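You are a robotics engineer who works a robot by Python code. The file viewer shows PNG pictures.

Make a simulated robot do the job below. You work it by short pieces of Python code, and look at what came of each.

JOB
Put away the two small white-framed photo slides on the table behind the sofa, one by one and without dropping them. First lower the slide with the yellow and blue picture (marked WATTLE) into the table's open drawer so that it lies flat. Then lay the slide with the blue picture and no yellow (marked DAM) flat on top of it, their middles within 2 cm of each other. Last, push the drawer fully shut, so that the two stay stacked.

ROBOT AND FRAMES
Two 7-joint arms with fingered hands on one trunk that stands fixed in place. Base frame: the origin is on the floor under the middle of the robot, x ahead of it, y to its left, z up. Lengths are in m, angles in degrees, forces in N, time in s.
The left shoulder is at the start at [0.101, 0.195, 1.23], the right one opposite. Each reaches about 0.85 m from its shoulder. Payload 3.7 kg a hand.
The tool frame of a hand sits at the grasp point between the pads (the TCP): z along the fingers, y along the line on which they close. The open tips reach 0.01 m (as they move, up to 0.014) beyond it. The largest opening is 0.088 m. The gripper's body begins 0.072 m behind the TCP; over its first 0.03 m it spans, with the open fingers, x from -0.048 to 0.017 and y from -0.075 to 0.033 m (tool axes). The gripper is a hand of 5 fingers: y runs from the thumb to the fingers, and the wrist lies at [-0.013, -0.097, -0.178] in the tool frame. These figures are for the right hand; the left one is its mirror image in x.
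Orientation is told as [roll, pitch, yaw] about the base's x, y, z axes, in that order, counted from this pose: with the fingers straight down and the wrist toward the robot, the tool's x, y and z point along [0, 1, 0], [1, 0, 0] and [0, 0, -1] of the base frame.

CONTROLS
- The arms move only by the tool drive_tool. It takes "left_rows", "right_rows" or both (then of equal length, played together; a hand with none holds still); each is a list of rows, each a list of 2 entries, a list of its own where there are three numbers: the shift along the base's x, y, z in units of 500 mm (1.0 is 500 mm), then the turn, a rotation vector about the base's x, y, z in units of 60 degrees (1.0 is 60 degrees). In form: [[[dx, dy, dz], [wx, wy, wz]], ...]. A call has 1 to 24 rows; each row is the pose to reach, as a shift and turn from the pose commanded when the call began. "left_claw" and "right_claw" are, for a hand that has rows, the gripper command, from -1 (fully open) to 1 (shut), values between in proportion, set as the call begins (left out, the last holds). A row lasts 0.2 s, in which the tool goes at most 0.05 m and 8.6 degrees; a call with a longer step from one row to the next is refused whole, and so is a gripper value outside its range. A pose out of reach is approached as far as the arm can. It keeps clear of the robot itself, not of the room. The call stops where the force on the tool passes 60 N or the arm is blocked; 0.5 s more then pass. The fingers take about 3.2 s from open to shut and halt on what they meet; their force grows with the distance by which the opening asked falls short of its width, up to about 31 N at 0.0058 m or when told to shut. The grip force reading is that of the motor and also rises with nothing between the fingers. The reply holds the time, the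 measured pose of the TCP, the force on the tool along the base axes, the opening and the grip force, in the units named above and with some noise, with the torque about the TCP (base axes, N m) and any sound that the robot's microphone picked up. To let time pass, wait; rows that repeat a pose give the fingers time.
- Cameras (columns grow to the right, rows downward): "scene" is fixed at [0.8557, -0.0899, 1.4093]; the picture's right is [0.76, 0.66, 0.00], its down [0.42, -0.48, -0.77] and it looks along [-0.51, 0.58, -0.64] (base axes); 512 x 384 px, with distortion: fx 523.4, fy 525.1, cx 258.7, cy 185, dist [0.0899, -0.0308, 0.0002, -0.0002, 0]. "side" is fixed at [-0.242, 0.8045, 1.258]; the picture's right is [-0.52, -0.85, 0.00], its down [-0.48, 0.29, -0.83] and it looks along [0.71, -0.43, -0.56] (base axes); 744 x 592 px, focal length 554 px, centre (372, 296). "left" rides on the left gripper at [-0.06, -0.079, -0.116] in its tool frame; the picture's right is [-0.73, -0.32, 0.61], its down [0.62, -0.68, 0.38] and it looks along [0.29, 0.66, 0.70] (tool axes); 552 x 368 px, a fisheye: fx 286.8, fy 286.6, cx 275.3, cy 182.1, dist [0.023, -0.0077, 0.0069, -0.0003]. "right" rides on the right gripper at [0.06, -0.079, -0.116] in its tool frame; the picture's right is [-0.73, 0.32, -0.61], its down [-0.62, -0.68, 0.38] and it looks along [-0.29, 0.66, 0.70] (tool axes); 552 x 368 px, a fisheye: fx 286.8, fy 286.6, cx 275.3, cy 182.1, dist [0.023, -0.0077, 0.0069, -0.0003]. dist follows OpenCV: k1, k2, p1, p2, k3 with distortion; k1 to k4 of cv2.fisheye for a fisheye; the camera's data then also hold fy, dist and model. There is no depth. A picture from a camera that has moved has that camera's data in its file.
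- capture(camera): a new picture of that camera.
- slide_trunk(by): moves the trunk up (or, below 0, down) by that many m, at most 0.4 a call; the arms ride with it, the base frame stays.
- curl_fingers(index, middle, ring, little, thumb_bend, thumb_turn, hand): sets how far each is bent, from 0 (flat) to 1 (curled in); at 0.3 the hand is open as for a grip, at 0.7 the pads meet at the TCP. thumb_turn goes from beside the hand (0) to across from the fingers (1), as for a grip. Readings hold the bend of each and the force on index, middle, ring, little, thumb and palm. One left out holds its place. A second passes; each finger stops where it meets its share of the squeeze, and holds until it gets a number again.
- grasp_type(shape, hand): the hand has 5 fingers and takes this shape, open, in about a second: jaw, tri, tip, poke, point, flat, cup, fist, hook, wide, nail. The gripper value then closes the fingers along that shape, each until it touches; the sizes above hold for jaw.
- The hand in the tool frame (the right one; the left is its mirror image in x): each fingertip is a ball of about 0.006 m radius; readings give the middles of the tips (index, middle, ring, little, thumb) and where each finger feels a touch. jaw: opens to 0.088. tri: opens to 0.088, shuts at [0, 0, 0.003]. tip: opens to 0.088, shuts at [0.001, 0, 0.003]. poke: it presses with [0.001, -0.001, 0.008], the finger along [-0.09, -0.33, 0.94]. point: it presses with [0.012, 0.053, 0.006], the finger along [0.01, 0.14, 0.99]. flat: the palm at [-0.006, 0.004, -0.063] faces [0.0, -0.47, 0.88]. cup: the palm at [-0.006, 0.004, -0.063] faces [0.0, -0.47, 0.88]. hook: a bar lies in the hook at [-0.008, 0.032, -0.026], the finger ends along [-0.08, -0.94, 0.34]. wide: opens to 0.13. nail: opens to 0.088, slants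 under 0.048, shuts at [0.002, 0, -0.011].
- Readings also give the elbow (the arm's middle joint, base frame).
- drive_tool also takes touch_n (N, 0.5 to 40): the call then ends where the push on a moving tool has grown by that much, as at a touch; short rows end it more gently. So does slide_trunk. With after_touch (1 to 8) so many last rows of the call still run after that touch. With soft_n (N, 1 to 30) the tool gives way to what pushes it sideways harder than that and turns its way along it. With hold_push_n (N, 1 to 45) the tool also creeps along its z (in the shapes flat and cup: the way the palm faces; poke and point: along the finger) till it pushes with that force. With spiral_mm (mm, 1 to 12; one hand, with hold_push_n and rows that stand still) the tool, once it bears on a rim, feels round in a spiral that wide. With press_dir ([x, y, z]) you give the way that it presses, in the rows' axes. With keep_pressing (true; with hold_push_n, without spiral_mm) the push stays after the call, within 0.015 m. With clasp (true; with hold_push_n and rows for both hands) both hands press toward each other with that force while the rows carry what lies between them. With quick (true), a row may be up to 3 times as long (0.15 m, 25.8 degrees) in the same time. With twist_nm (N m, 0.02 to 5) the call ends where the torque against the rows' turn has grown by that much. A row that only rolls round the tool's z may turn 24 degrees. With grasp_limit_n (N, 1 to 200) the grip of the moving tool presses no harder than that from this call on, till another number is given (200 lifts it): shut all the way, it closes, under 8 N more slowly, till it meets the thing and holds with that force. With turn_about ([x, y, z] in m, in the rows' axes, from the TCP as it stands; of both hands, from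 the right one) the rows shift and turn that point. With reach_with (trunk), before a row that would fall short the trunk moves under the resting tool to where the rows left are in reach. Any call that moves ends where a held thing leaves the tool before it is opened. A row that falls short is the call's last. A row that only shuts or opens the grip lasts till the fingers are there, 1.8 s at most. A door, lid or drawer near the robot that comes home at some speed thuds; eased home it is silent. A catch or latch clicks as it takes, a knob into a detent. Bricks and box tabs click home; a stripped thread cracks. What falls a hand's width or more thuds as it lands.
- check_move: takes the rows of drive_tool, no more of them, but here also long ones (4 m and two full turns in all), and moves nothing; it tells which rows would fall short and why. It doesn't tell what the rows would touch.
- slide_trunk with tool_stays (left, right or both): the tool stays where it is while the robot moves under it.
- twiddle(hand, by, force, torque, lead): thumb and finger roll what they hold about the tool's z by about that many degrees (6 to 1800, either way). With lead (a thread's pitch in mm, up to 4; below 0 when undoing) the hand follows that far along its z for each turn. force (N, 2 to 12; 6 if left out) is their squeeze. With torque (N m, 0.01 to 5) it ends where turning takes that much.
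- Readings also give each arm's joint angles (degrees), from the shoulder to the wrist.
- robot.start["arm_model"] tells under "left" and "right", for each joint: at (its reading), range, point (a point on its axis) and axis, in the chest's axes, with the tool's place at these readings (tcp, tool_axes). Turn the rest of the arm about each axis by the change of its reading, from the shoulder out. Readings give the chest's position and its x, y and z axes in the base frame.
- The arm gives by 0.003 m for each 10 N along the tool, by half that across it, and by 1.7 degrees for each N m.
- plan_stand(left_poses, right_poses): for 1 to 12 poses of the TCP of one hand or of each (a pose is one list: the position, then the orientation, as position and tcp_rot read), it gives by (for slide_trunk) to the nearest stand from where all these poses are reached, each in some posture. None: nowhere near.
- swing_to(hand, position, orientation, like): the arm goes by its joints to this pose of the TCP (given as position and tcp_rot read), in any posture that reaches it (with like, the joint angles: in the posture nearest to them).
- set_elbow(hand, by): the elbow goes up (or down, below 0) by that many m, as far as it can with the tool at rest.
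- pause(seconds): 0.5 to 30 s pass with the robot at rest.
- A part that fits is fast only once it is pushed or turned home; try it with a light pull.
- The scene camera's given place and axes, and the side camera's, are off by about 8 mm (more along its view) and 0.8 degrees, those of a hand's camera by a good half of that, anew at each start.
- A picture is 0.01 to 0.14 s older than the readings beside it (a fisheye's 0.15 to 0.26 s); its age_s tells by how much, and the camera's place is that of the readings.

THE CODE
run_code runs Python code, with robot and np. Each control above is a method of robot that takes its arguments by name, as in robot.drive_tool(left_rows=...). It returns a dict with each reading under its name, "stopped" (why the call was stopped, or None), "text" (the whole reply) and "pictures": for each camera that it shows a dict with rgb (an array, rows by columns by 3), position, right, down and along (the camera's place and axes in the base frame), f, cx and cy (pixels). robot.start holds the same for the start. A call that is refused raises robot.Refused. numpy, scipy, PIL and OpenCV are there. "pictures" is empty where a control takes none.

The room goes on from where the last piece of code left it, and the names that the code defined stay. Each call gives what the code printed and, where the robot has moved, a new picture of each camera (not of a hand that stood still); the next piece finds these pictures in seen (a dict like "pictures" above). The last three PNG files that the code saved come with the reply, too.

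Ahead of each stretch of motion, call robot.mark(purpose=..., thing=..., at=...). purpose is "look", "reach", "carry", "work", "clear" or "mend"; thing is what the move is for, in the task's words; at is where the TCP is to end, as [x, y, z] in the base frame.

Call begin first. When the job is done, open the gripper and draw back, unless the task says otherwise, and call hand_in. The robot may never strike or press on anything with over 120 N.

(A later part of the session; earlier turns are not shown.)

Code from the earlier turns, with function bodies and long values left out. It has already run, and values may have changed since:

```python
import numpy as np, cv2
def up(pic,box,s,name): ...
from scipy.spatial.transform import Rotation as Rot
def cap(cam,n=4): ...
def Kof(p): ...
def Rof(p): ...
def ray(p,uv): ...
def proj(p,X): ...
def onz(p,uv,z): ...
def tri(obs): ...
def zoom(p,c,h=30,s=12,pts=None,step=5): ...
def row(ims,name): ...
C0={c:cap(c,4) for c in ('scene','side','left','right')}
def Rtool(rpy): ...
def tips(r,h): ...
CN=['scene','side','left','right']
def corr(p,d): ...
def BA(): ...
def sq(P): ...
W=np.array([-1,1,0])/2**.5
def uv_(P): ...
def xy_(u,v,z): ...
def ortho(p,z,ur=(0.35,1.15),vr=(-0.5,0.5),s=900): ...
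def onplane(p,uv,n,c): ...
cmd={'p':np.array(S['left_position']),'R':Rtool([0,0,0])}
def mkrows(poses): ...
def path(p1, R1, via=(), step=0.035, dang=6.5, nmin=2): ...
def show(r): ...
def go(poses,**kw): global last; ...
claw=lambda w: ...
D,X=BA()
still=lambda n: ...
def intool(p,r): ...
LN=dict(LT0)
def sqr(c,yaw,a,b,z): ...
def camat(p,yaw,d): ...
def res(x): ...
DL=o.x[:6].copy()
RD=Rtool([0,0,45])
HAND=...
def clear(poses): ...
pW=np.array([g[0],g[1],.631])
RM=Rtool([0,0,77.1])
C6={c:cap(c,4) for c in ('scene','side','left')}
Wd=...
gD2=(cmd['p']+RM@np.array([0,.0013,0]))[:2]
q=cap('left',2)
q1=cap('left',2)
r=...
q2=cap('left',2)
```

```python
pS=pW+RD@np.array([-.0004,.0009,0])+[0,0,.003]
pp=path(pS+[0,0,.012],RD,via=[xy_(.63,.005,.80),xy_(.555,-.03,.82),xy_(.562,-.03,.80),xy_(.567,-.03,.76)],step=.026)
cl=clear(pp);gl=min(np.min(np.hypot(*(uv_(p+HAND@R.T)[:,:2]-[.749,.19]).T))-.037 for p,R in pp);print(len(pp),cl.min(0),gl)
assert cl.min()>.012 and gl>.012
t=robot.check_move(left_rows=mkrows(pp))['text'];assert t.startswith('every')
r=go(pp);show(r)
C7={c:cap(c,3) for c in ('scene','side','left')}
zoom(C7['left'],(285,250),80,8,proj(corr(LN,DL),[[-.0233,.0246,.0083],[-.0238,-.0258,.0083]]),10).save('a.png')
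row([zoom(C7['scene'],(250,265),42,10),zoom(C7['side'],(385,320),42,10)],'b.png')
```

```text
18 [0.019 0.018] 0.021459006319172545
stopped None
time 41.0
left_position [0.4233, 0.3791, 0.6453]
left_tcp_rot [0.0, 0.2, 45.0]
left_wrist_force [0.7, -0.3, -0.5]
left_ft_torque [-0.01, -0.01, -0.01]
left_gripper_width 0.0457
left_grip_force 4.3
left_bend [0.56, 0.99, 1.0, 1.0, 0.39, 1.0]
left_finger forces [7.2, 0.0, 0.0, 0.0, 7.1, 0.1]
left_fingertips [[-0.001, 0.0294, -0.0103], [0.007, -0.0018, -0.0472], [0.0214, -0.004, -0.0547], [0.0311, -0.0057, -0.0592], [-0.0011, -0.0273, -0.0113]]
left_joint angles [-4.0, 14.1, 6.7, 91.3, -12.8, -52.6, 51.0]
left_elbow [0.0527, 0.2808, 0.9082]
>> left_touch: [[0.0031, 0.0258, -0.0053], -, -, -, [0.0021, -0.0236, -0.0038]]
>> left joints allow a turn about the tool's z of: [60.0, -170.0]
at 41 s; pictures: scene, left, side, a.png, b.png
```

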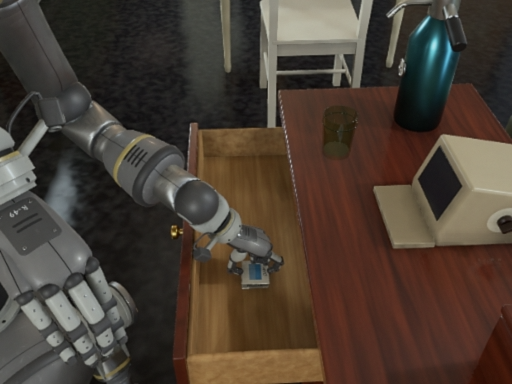

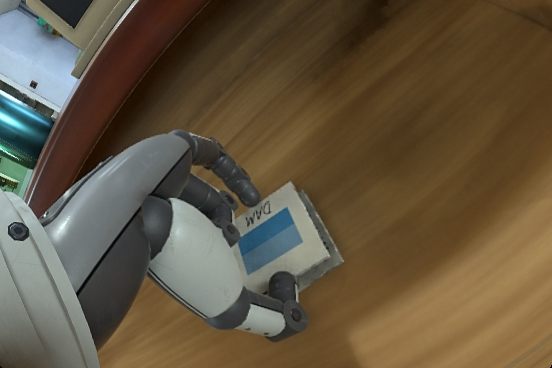

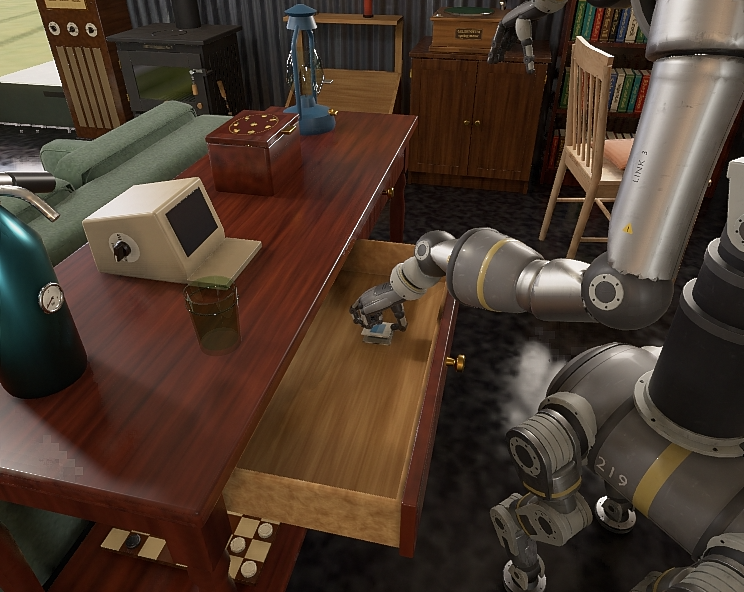

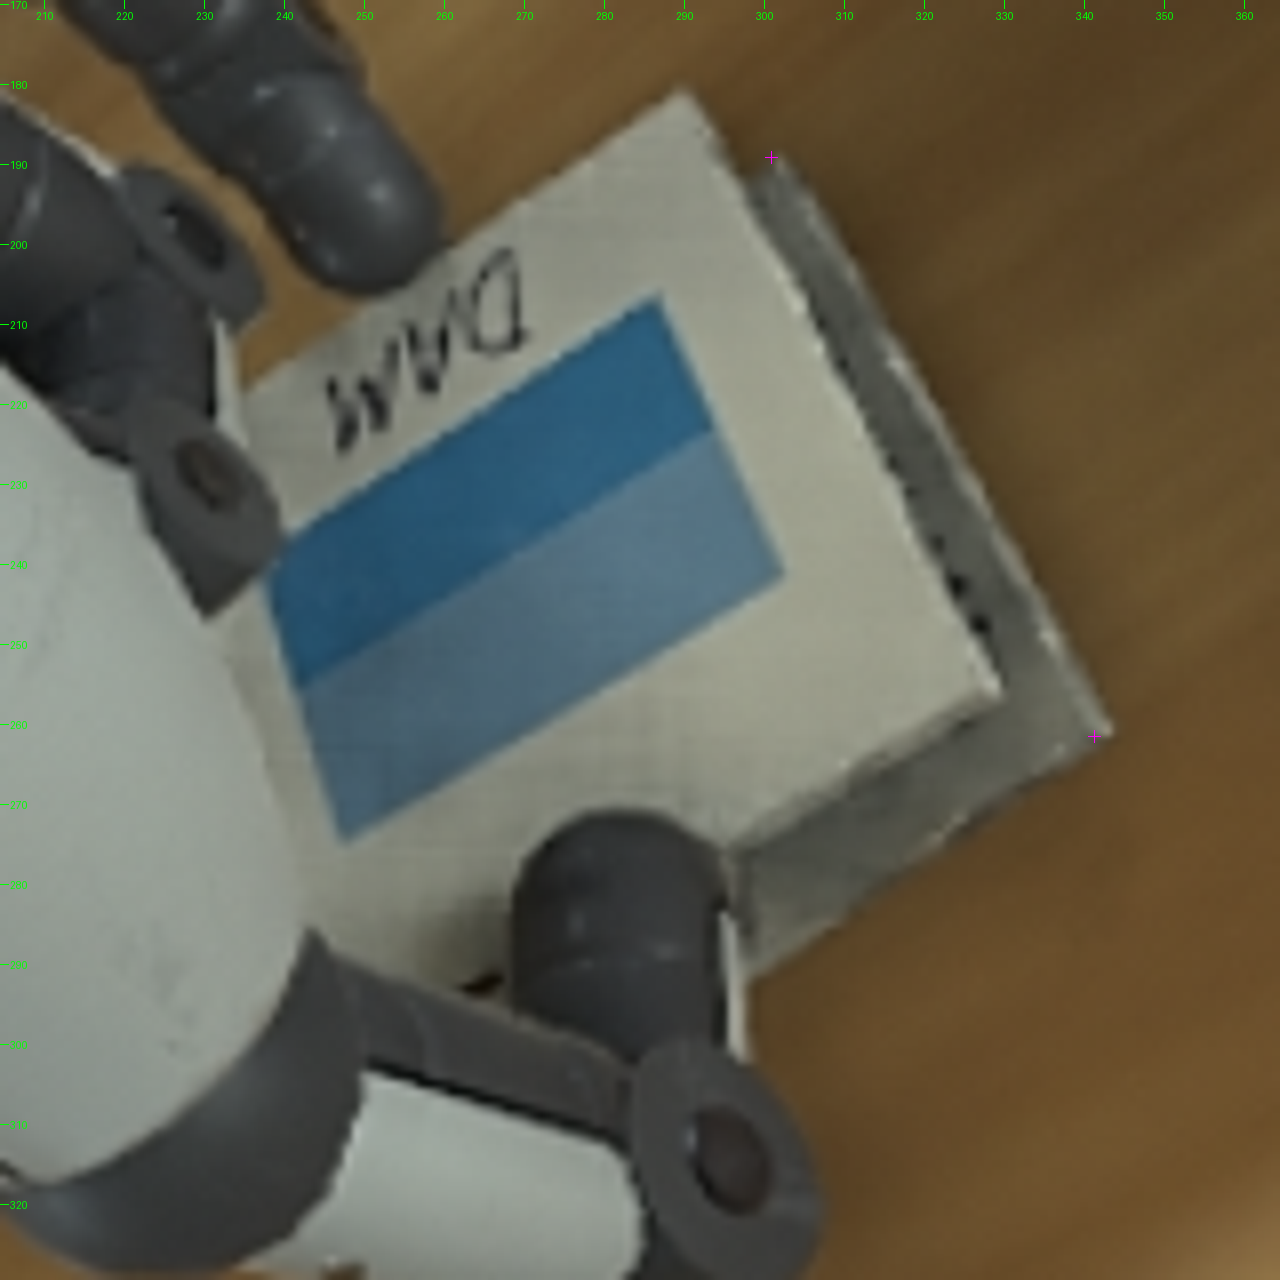

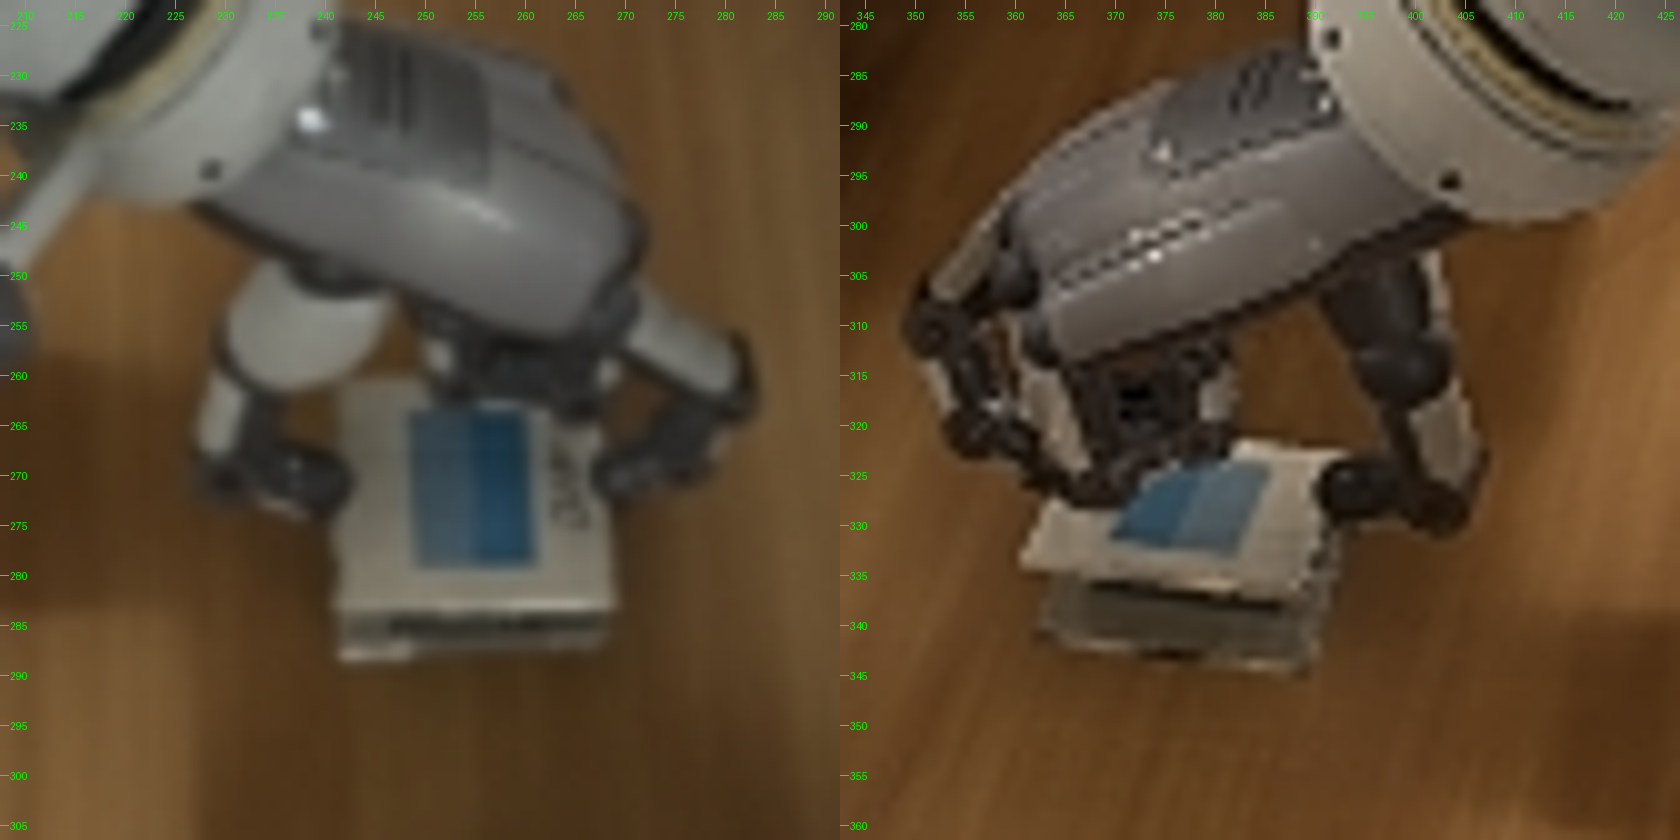

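```python
g0=cmd['p'][:2].copy();g2=(cmd['p']+RD@np.array([-.0008,-.0016,0]))[:2]
r=go([(np.r_[g0+(g2-g0)*f,z],RD) for f,z in((.5,.643),(1,.640),(1,.638))]+[(np.r_[g2,z],RD) for z in np.arange(.6368,.628,-.001)],touch_n=2);show(r)
C8={c:cap(c,3) for c in ('scene','side','left')}
zoom(C8['left'],(285,250),80,8,None,10).save('a.png')
row([zoom(C8['scene'],(250,265),42,10),zoom(C8['side'],(385,320),42,10)],'b.png')
```

```text
stopped stopped in row 7 (left hand): the force on the tool changed by as much as was asked; the commanded pose now lies on the row's line, as far along as the tool got
time 42.9
left_position [0.423, 0.3771, 0.6348]
left_tcp_rot [0.1, 0.2, 45.2]
left_wrist_force [-0.7, -0.4, 0.8]
left_ft_torque [-0.04, -0.03, -0.02]
left_gripper_width 0.044
left_grip_force 5.2
left_bend [0.56, 0.99, 1.0, 1.0, 0.39, 1.0]
left_finger forces [9.0, 0.0, 0.0, 0.0, 8.0, 0.0]
left_fingertips [[-0.001, 0.0294, -0.0103], [0.007, -0.0018, -0.0472], [0.0214, -0.004, -0.0547], [0.0311, -0.0057, -0.0592], [-0.0011, -0.0273, -0.0113]]
left_joint angles [-3.5, 13.5, 6.5, 89.0, -13.8, -50.8, 51.6]
left_elbow [0.0578, 0.2754, 0.9082]
>> left_touch: [[0.0024, 0.0253, -0.0057], -, -, -, [0.0021, -0.0239, -0.0048]]
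>> left joints allow a turn about the tool's z of: [60.0, -170.0]
>> stopped in row 7 (left hand): the force on the tool changed by as much as was asked; the commanded pose now lies on the row's line, as far along as the tool got
at 43 s; pictures: scene, left, side, a.png, b.png
```

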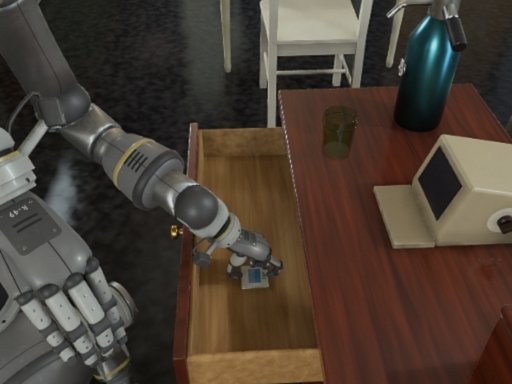

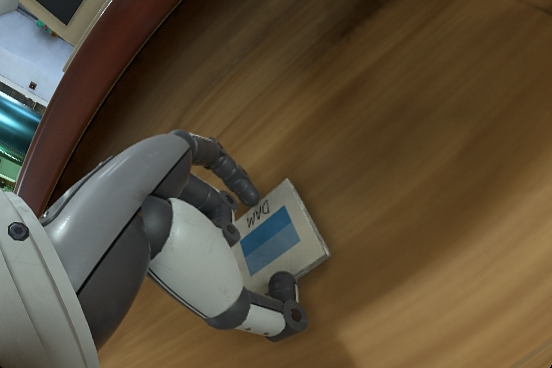

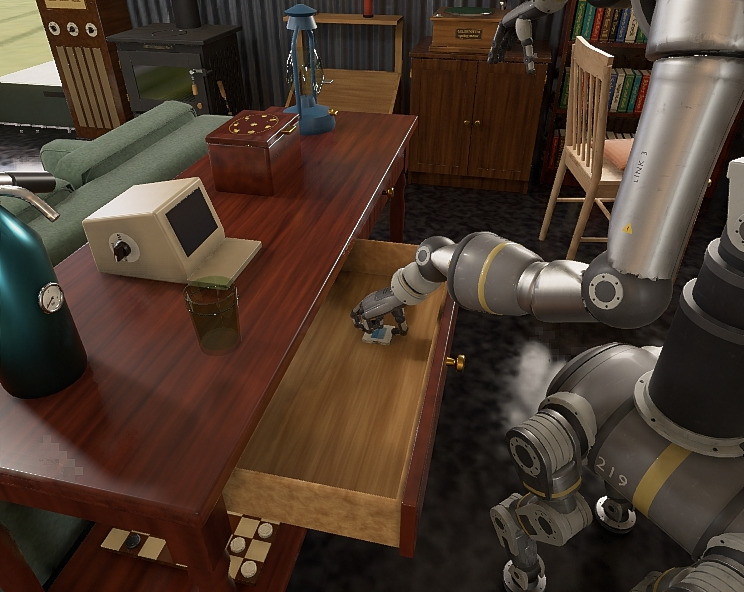

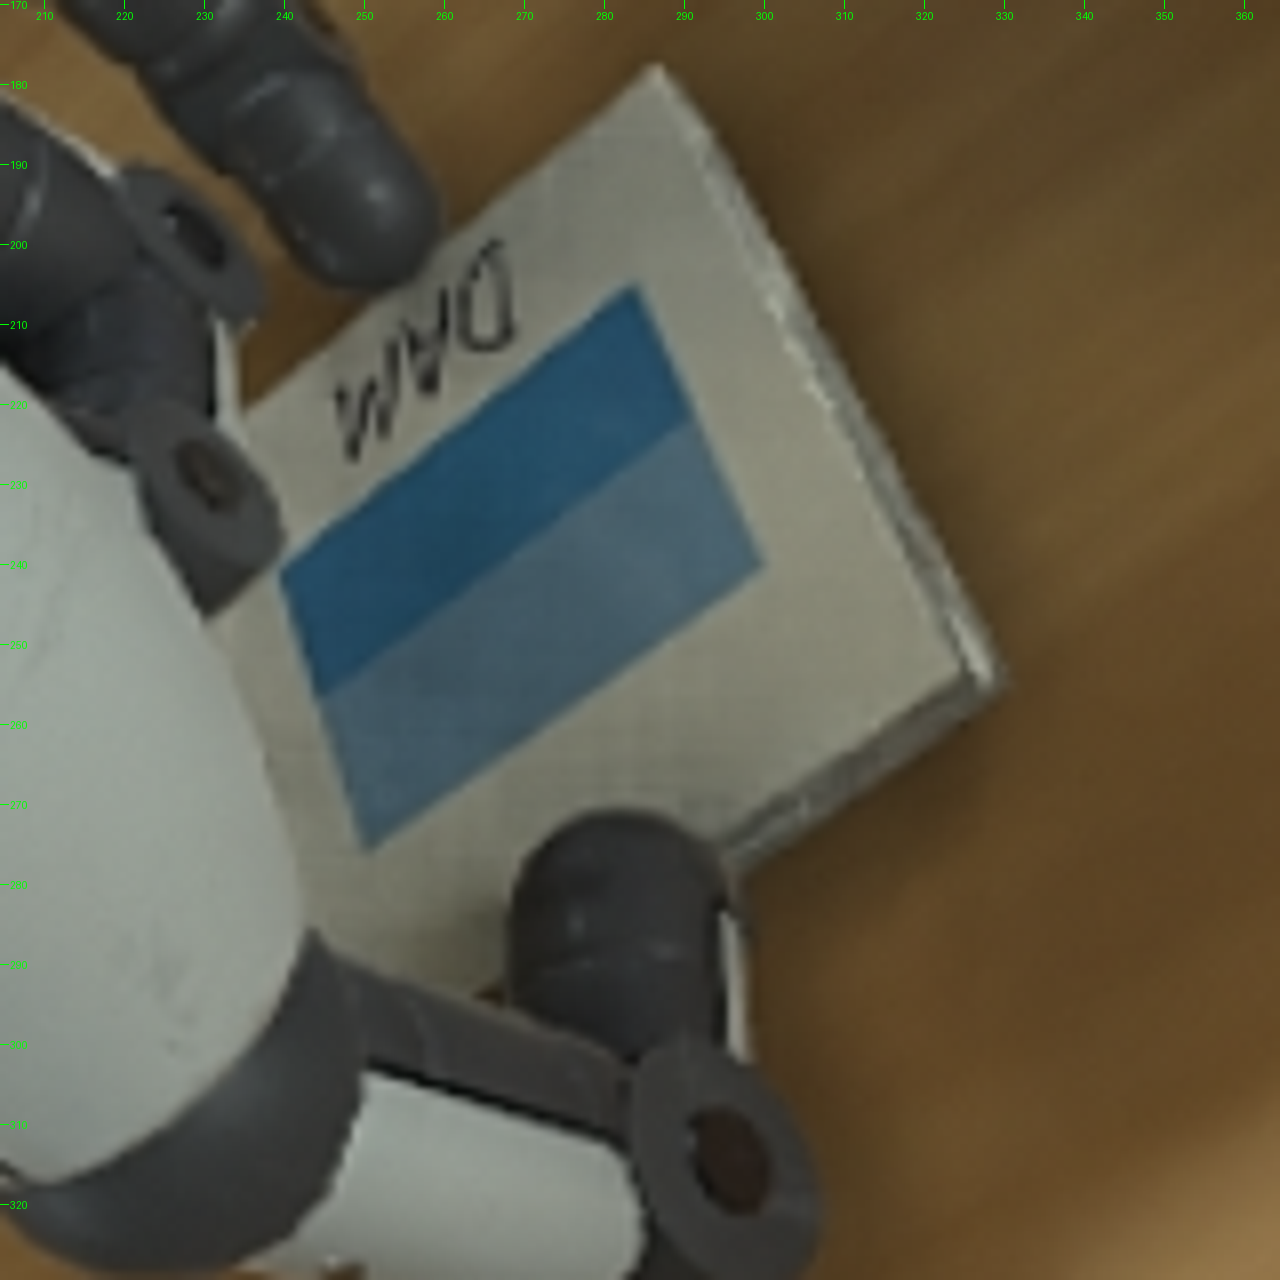

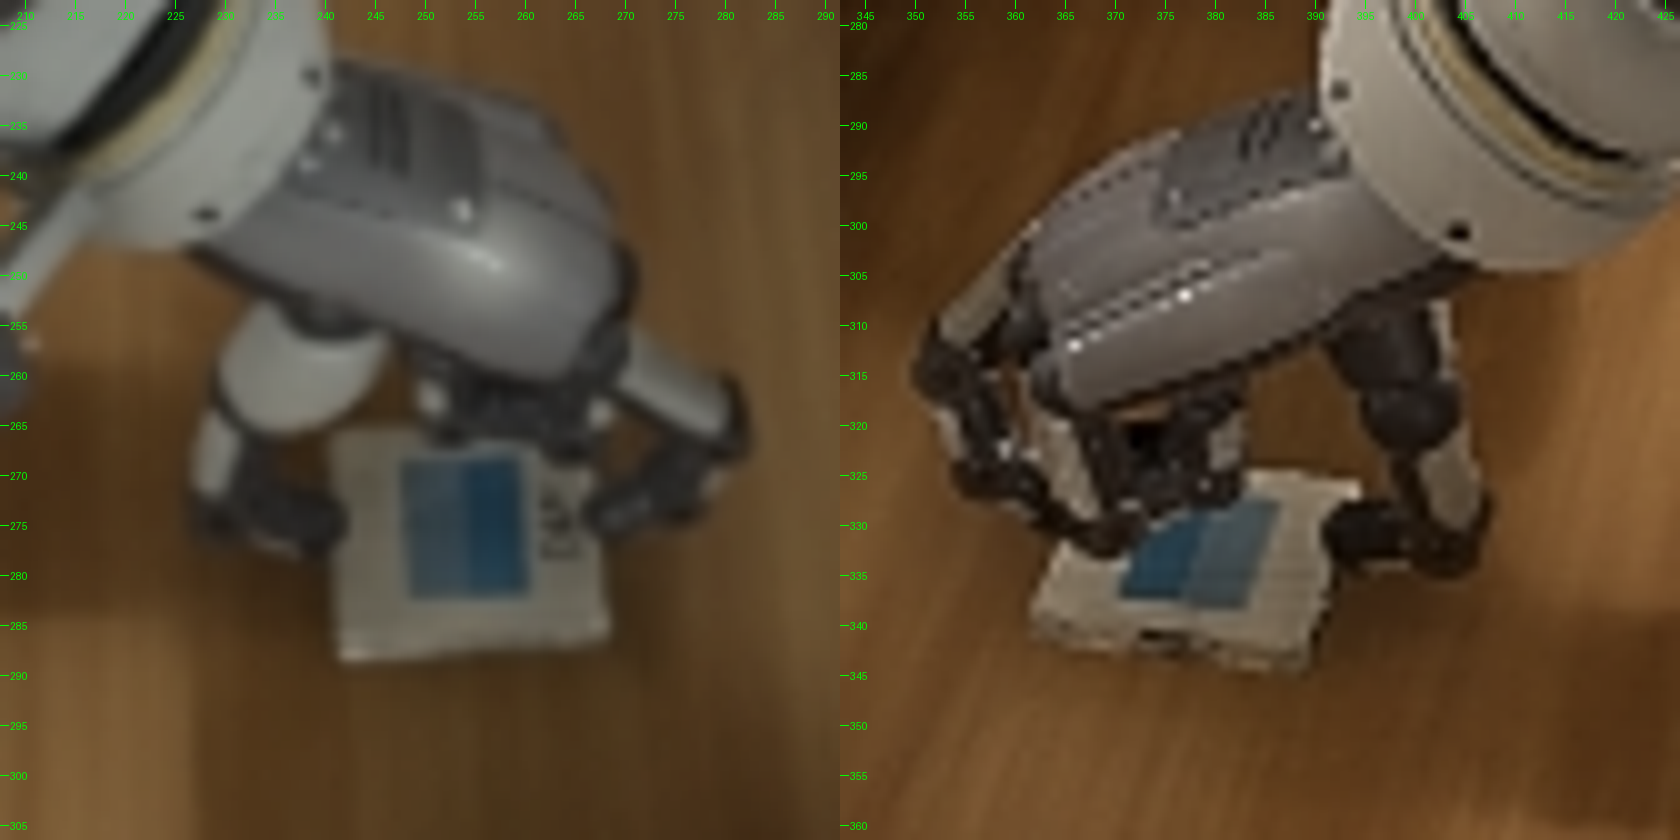

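```python
cmd['p']=np.r_[g2,.6343];p0=cmd['p'].copy()
robot.mark(purpose='clear',thing='slide marked DAM',at=[float(g2[0]),float(g2[1]),.635])
r=go([(p0+[0,0,dz],RD) for dz in(.0002,.0005,.0008)],left_claw=claw(.053));show(r)
C8={c:cap(c,3) for c in ('scene','side','left')}
zoom(C8['left'],(285,250),80,8,None,10).save('a.png')
row([zoom(C8['scene'],(250,265),42,10),zoom(C8['side'],(385,320),42,10)],'b.png')
print(r['chest position'],r['chest axes'])
```

```text
stopped None
time 44.5
left_position [0.4237, 0.3786, 0.6364]
left_tcp_rot [0.1, 0.2, 45.2]
left_wrist_force [0.1, -0.9, 0.7]
left_ft_torque [0.01, 0.03, 0.02]
left_gripper_width 0.0541
left_grip_force 0.1
left_bend [0.5, 0.93, 0.96, 0.97, 0.38, 1.0]
left_finger forces [0.0, 0.1, 0.1, 0.0, 0.0, 0.0]
left_fingertips [[-0.0009, 0.0329, -0.0073], [0.0066, -0.0021, -0.0401], [0.0205, -0.0053, -0.0463], [0.0299, -0.0073, -0.0528], [0.0002, -0.0332, -0.008]]
left_joint angles [-3.5, 13.5, 6.5, 89.2, -13.7, -51.0, 51.5]
left_elbow [0.0578, 0.2754, 0.9082]
>> left joints allow a turn about the tool's z of: [60.0, -170.0]
[0.08, -0.0011, 1.2323] [[0.9854, 0.0, -0.1702], [0.0, 1.0, 0.0], [0.1702, 0.0, 0.9854]]
at 45 s; pictures: scene, left, side, a.png, b.png
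```

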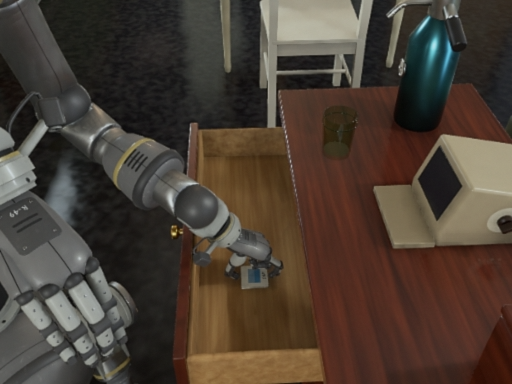

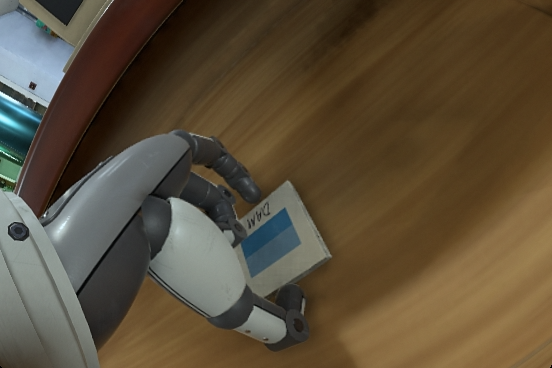

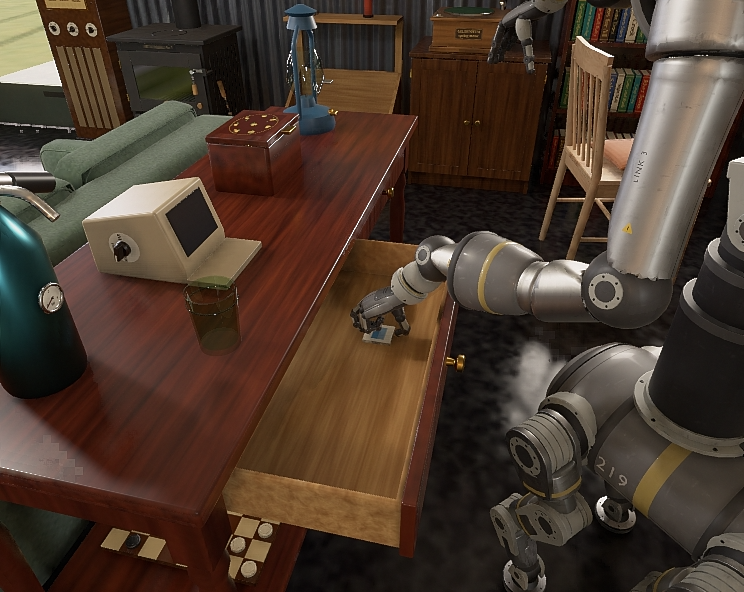

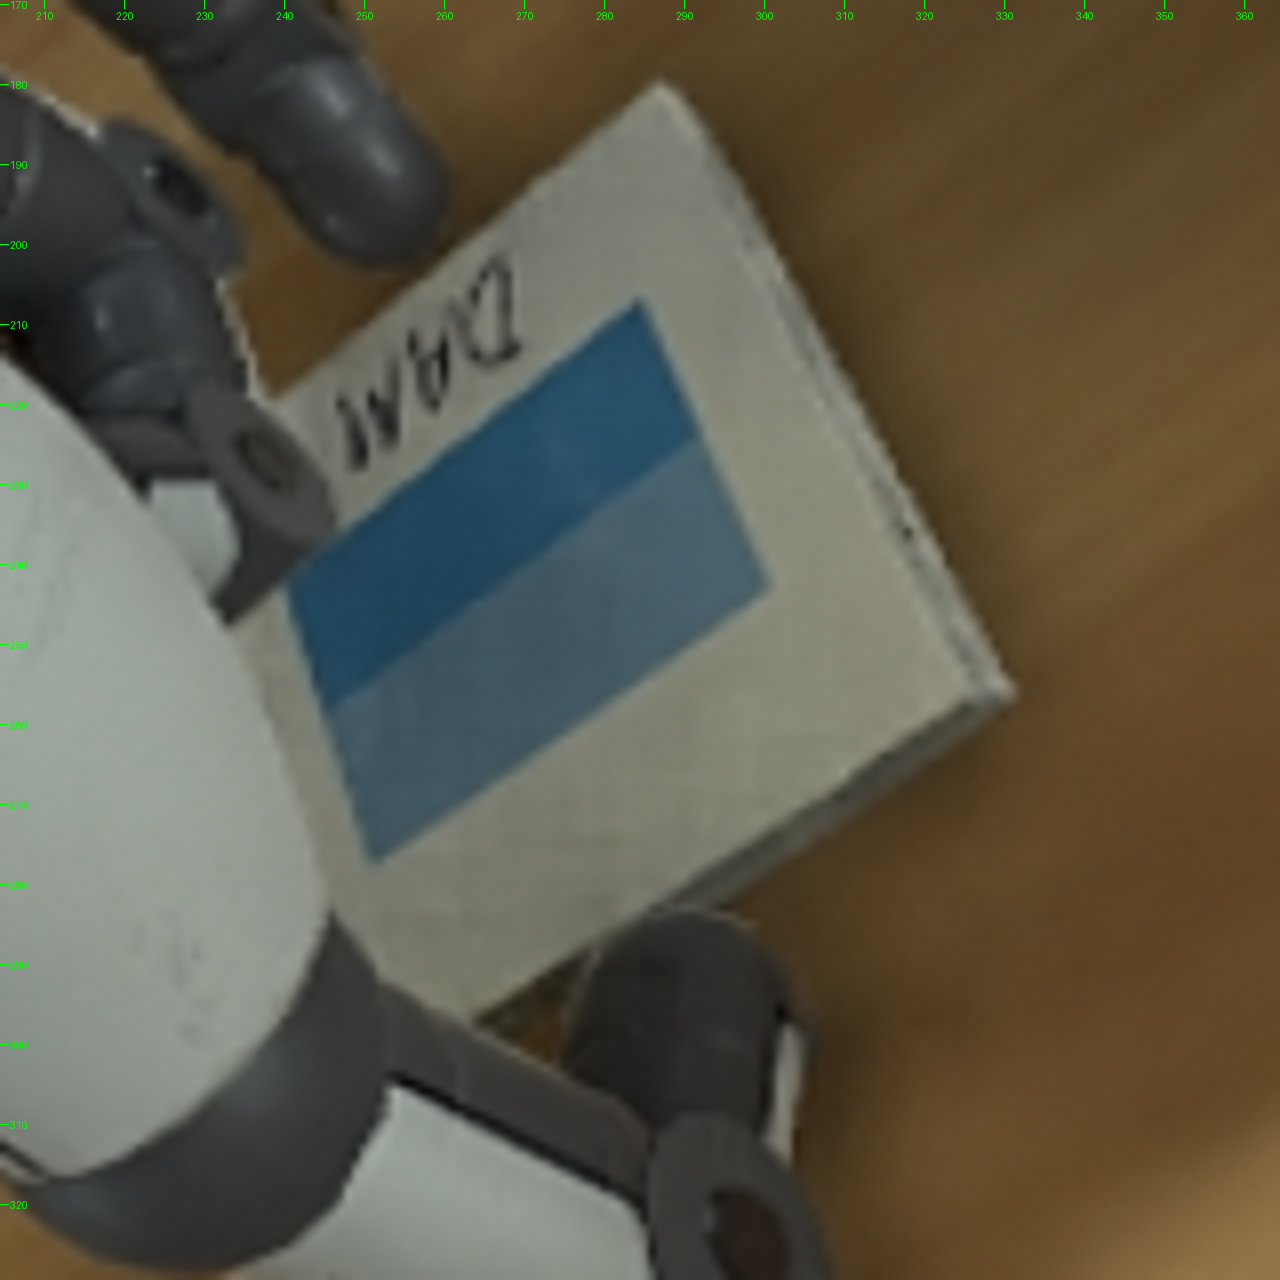

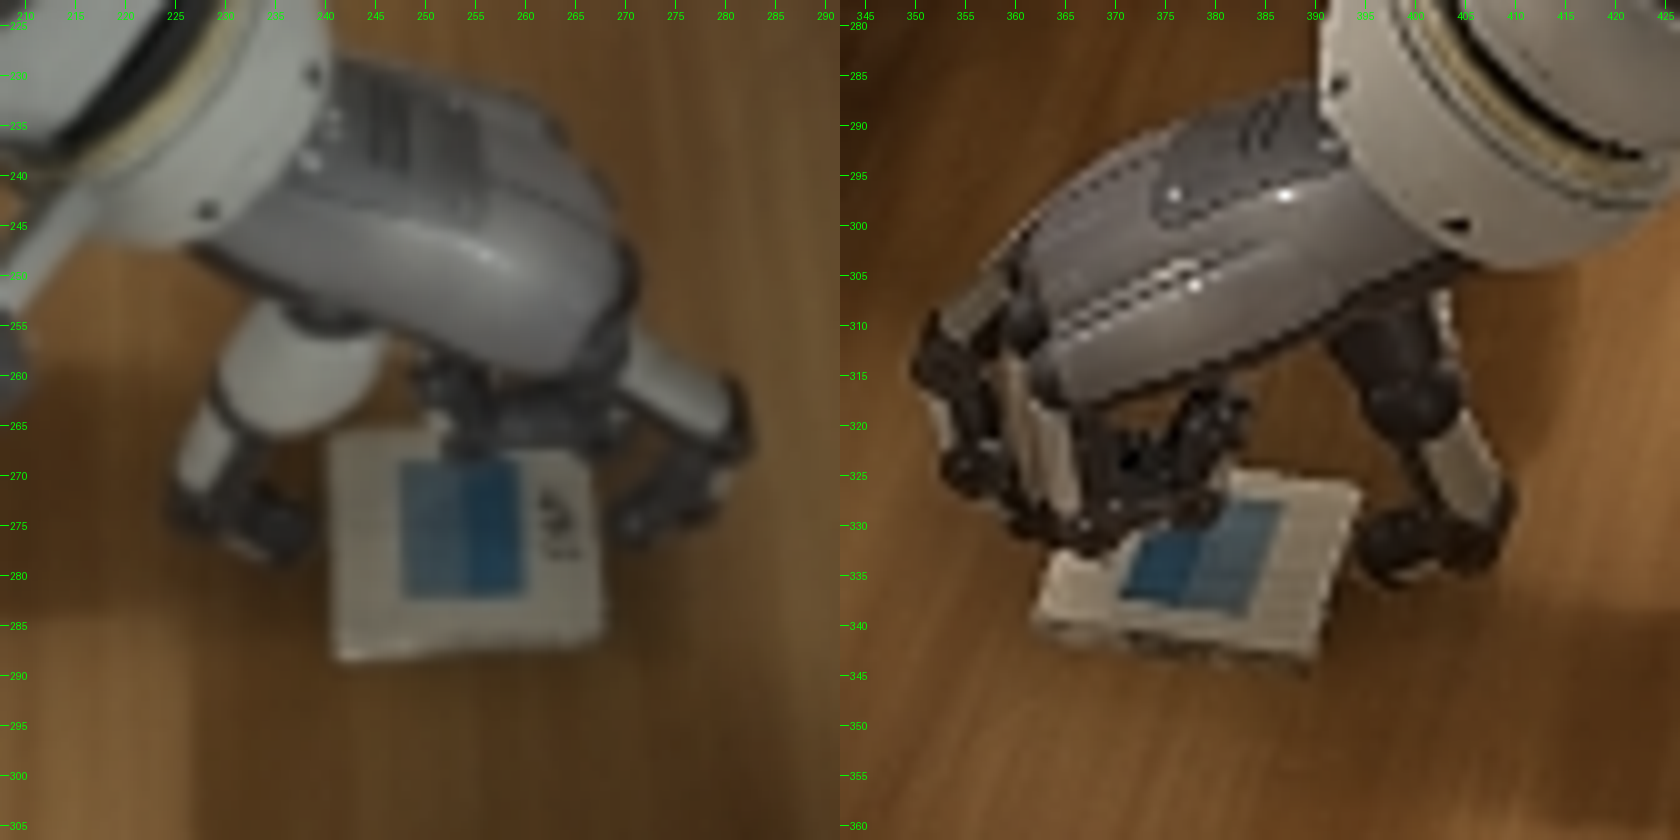

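```python
V={k:corr(C0[k],D[k]) for k in CN}
Vs8=corr(C8['side'],D['side'])
k2,e=tri([(Vs8,(392,191)),(V['right'],(198.5,140))]);print(uv_(k2),e,uv_(X['knob']))
row([zoom(C8['side'],(385,200),40,10),zoom(C0['right'],(198,139),40,10)],'a.png')
def Rpush(th): return Rot.from_rotvec(-W*np.radians(th)).as_matrix()@RD
print(uv_(Rpush(25).T))
for th in(25,15):
  for v in(-.02,):
    seq=[(cmd['p']+[0,0,.13],RD),(xy_(.45,v,.78),Rpush(th*.5)),(xy_(.38,v,.75),Rpush(th)),(xy_(.39,v,.66),Rpush(th)),(xy_(.5,v,.66),Rpush(th)),(xy_(.68,v,.66),Rpush(th))]
    print(th,v,robot.check_move(left_rows=mkrows(seq))['text'])
```

```text
[ 0.6477 -0.552   0.6847] [array([-1. , -0.8]), array([-0.2,  1.6])] [0.4123 0.0607 0.6774]
[[-0.      1.     -0.    ]
 [ 0.9063  0.      0.4226]
 [ 0.4226  0.     -0.9063]]
25 -0.02 every row is in reach
left fingertips at the last pose, as now bent (base frame): [[0.516, 0.485, 0.681], [0.477, 0.458, 0.696], [0.463, 0.463, 0.701], [0.454, 0.467, 0.706], [0.472, 0.443, 0.654]]
15 -0.02 every row is in reach
left fingertips at the last pose, as now bent (base frame): [[0.518, 0.487, 0.676], [0.482, 0.462, 0.699], [0.468, 0.469, 0.705], [0.46, 0.473, 0.71], [0.472, 0.443, 0.66]]
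at 45 s; pictures: scene, side, a.png
```

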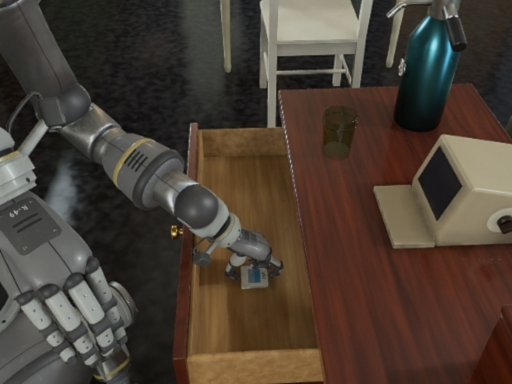

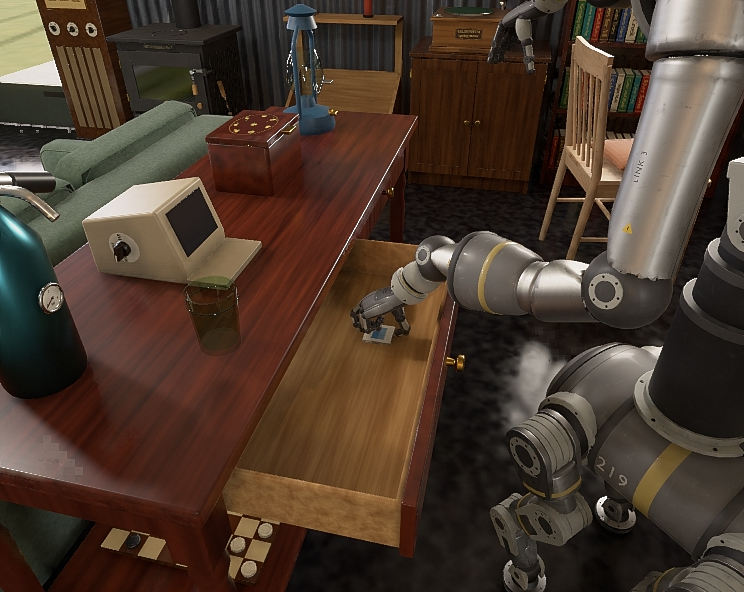

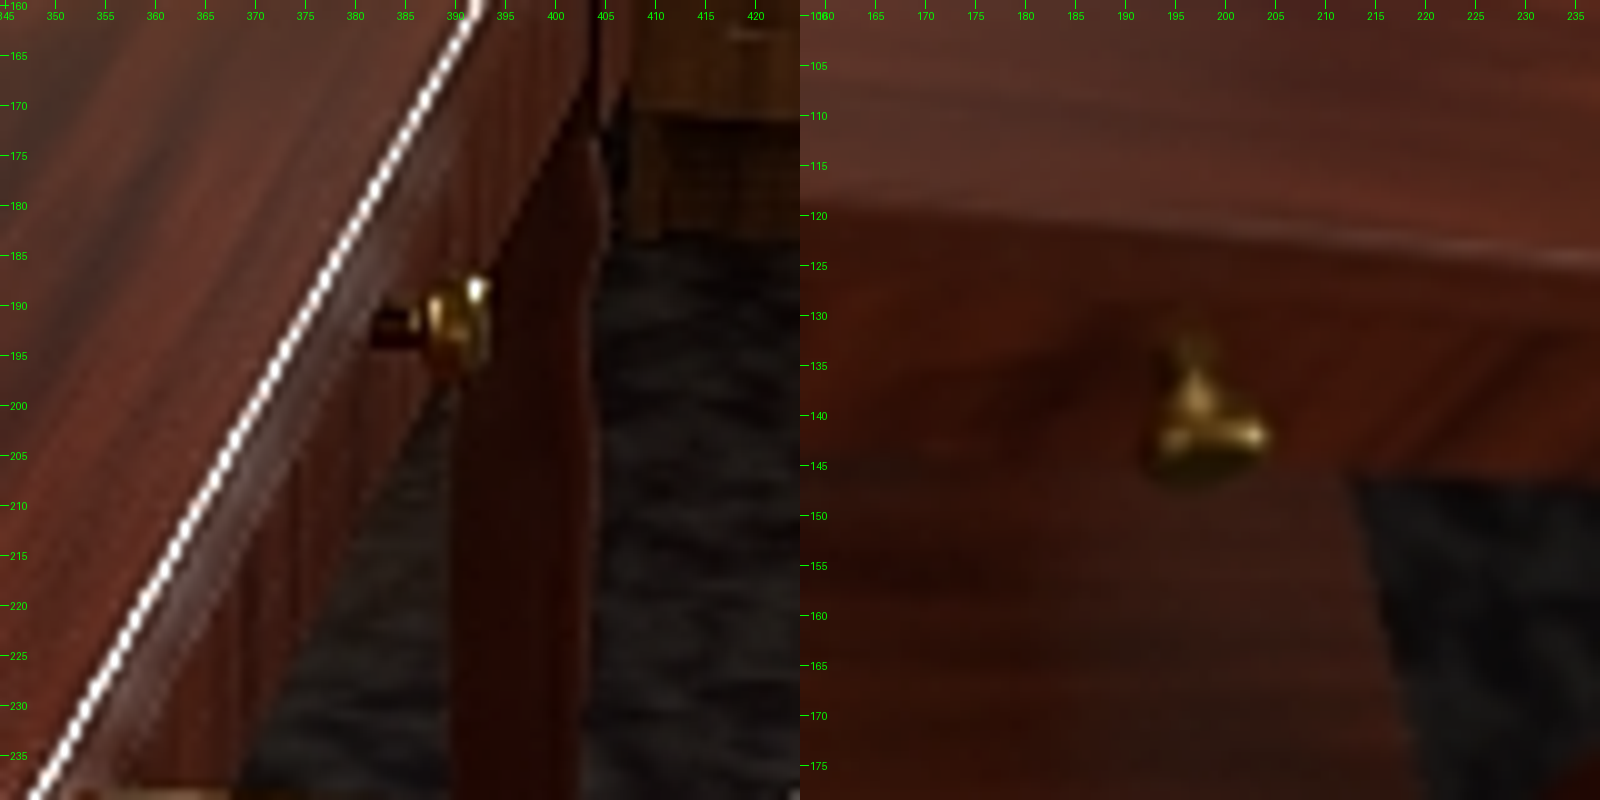

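```python
RP=Rpush(25);vP=-.022
start=xy_(.378,vP,.634)
pp=path(start,RP,via=[xy_(.566,-.03,.74),xy_(.575,-.03,.83),xy_(.47,-.026,.86),xy_(.355,vP,.83),xy_(.375,vP,.73)],step=.034)
def clear2(poses):
    out=[]
    for p,R in poses:
        H=uv_(p+HAND@R.T)
        out.append([np.min(np.maximum(.645-H[:,0],H[:,2]-.76)),np.min(np.maximum(np.maximum(H[:,0]-.463,.435-H[:,0]),H[:,2]-.728))])
    return np.array(out)
cl=clear2(pp);print(len(pp),cl.min(0));print(np.c_[uv_([p for p,_ in pp]),cl])
assert cl.min()>.012
t=robot.check_move(left_rows=mkrows(pp+[(xy_(u,vP,.634),RP) for u in(.45,.55,.68)]))['text'];print(t);assert t.startswith('every')
robot.mark(purpose='reach',thing='drawer',at=[float(a) for a in start])
r=go(pp);show(r)
if not r['stopped']:
    last=r=robot.grasp_type(shape='fist',hand='left');show(r)
C9={c:cap(c,4) for c in ('scene','side')}
row([zoom(C9['scene'],(254,277),30,12),zoom(C9['side'],(378,335),30,12)],'c.png')
row([zoom(C9['scene'],(160,260),60,6,None,10),zoom(C9['side'],(480,320),60,6,None,10)],'b.png')
```

```text
18 [0.022  0.0145]
[[ 0.5654 -0.031   0.649   0.022   0.0197]
 [ 0.5655 -0.0309  0.667   0.0224  0.0267]
 [ 0.5651 -0.0306  0.6887  0.0234  0.0442]
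 [ 0.5632 -0.0303  0.7135  0.0261  0.0419]
 [ 0.5581 -0.0299  0.7405  0.0321  0.0364]
 [ 0.5474 -0.0294  0.768   0.0452  0.0526]
 [ 0.5284 -0.0285  0.7926  0.0687  0.0606]
 [ 0.5013 -0.0274  0.8096  0.0923  0.0767]
 [ 0.4693 -0.0261  0.8155  0.1256  0.0818]
 [ 0.4373 -0.0248  0.8093  0.1589  0.0749]
 [ 0.4103 -0.0237  0.7922  0.1872  0.057 ]
 [ 0.3917 -0.0229  0.7673  0.2071  0.0472]
 [ 0.3815 -0.0224  0.7396  0.2186  0.0289]
 [ 0.3772 -0.0222  0.7125  0.2242  0.0145]
 [ 0.3762 -0.0221  0.6876  0.2262  0.0162]
 [ 0.3767 -0.022   0.6659  0.2263  0.0163]
 [ 0.3775 -0.022   0.6479  0.2261  0.0161]
 [ 0.378  -0.022   0.634   0.2259  0.0159]]
every row is in reach
left fingertips at the last pose, as now bent (base frame): [[0.517, 0.483, 0.655], [0.479, 0.456, 0.67], [0.465, 0.462, 0.675], [0.456, 0.466, 0.68], [0.474, 0.442, 0.628]]
stopped None
time 48.5
left_position [0.2842, 0.2525, 0.6336]
left_tcp_rot [0.1, -24.8, 45.1]
left_wrist_force [-0.4, 0.3, -0.2]
left_ft_torque [-0.02, -0.03, -0.02]
left_gripper_width 0.0541
left_grip_force 0.2
left_bend [0.5, 0.93, 0.95, 0.96, 0.38, 1.0]
left_finger forces [0.0, 0.0, 0.1, 0.2, 0.0, 0.1]
left_fingertips [[-0.0009, 0.0329, -0.0073], [0.0066, -0.0021, -0.0401], [0.0205, -0.0053, -0.0463], [0.0309, -0.0069, -0.0521], [0.0002, -0.0332, -0.008]]
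left_joint angles [-24.5, 11.5, -20.9, 94.1, -76.8, -60.1, 112.3]
left_elbow [-0.0596, 0.2509, 0.9395]
>> left joints allow a turn about the tool's z of: [350.0, -70.0]
stopped None
time 50.1
left_position [0.2842, 0.253, 0.6339]
left_tcp_rot [0.1, -24.8, 45.1]
left_wrist_force [-0.2, -0.6, 0.6]
left_ft_torque [-0.01, 0.01, 0.02]
left_gripper_width 0.0
left_grip_force 0.0
left_bend [0.97, 0.96, 0.96, 0.97, 0.89, 0.66]
left_finger forces [0.1, 0.1, 0.1, 0.0, 0.1, 0.1]
left_fingertips [[-0.0056, -0.0048, -0.0442], [0.0075, -0.0074, -0.0425], [0.0214, -0.009, -0.0474], [0.0314, -0.0084, -0.0519], [-0.0174, 0.0179, -0.0172]]
left_joint angles [-24.6, 11.5, -20.9, 94.2, -76.6, -60.0, 112.2]
left_elbow [-0.0589, 0.2476, 0.9434]
at 50 s; pictures: scene, left, side, c.png, b.png
```

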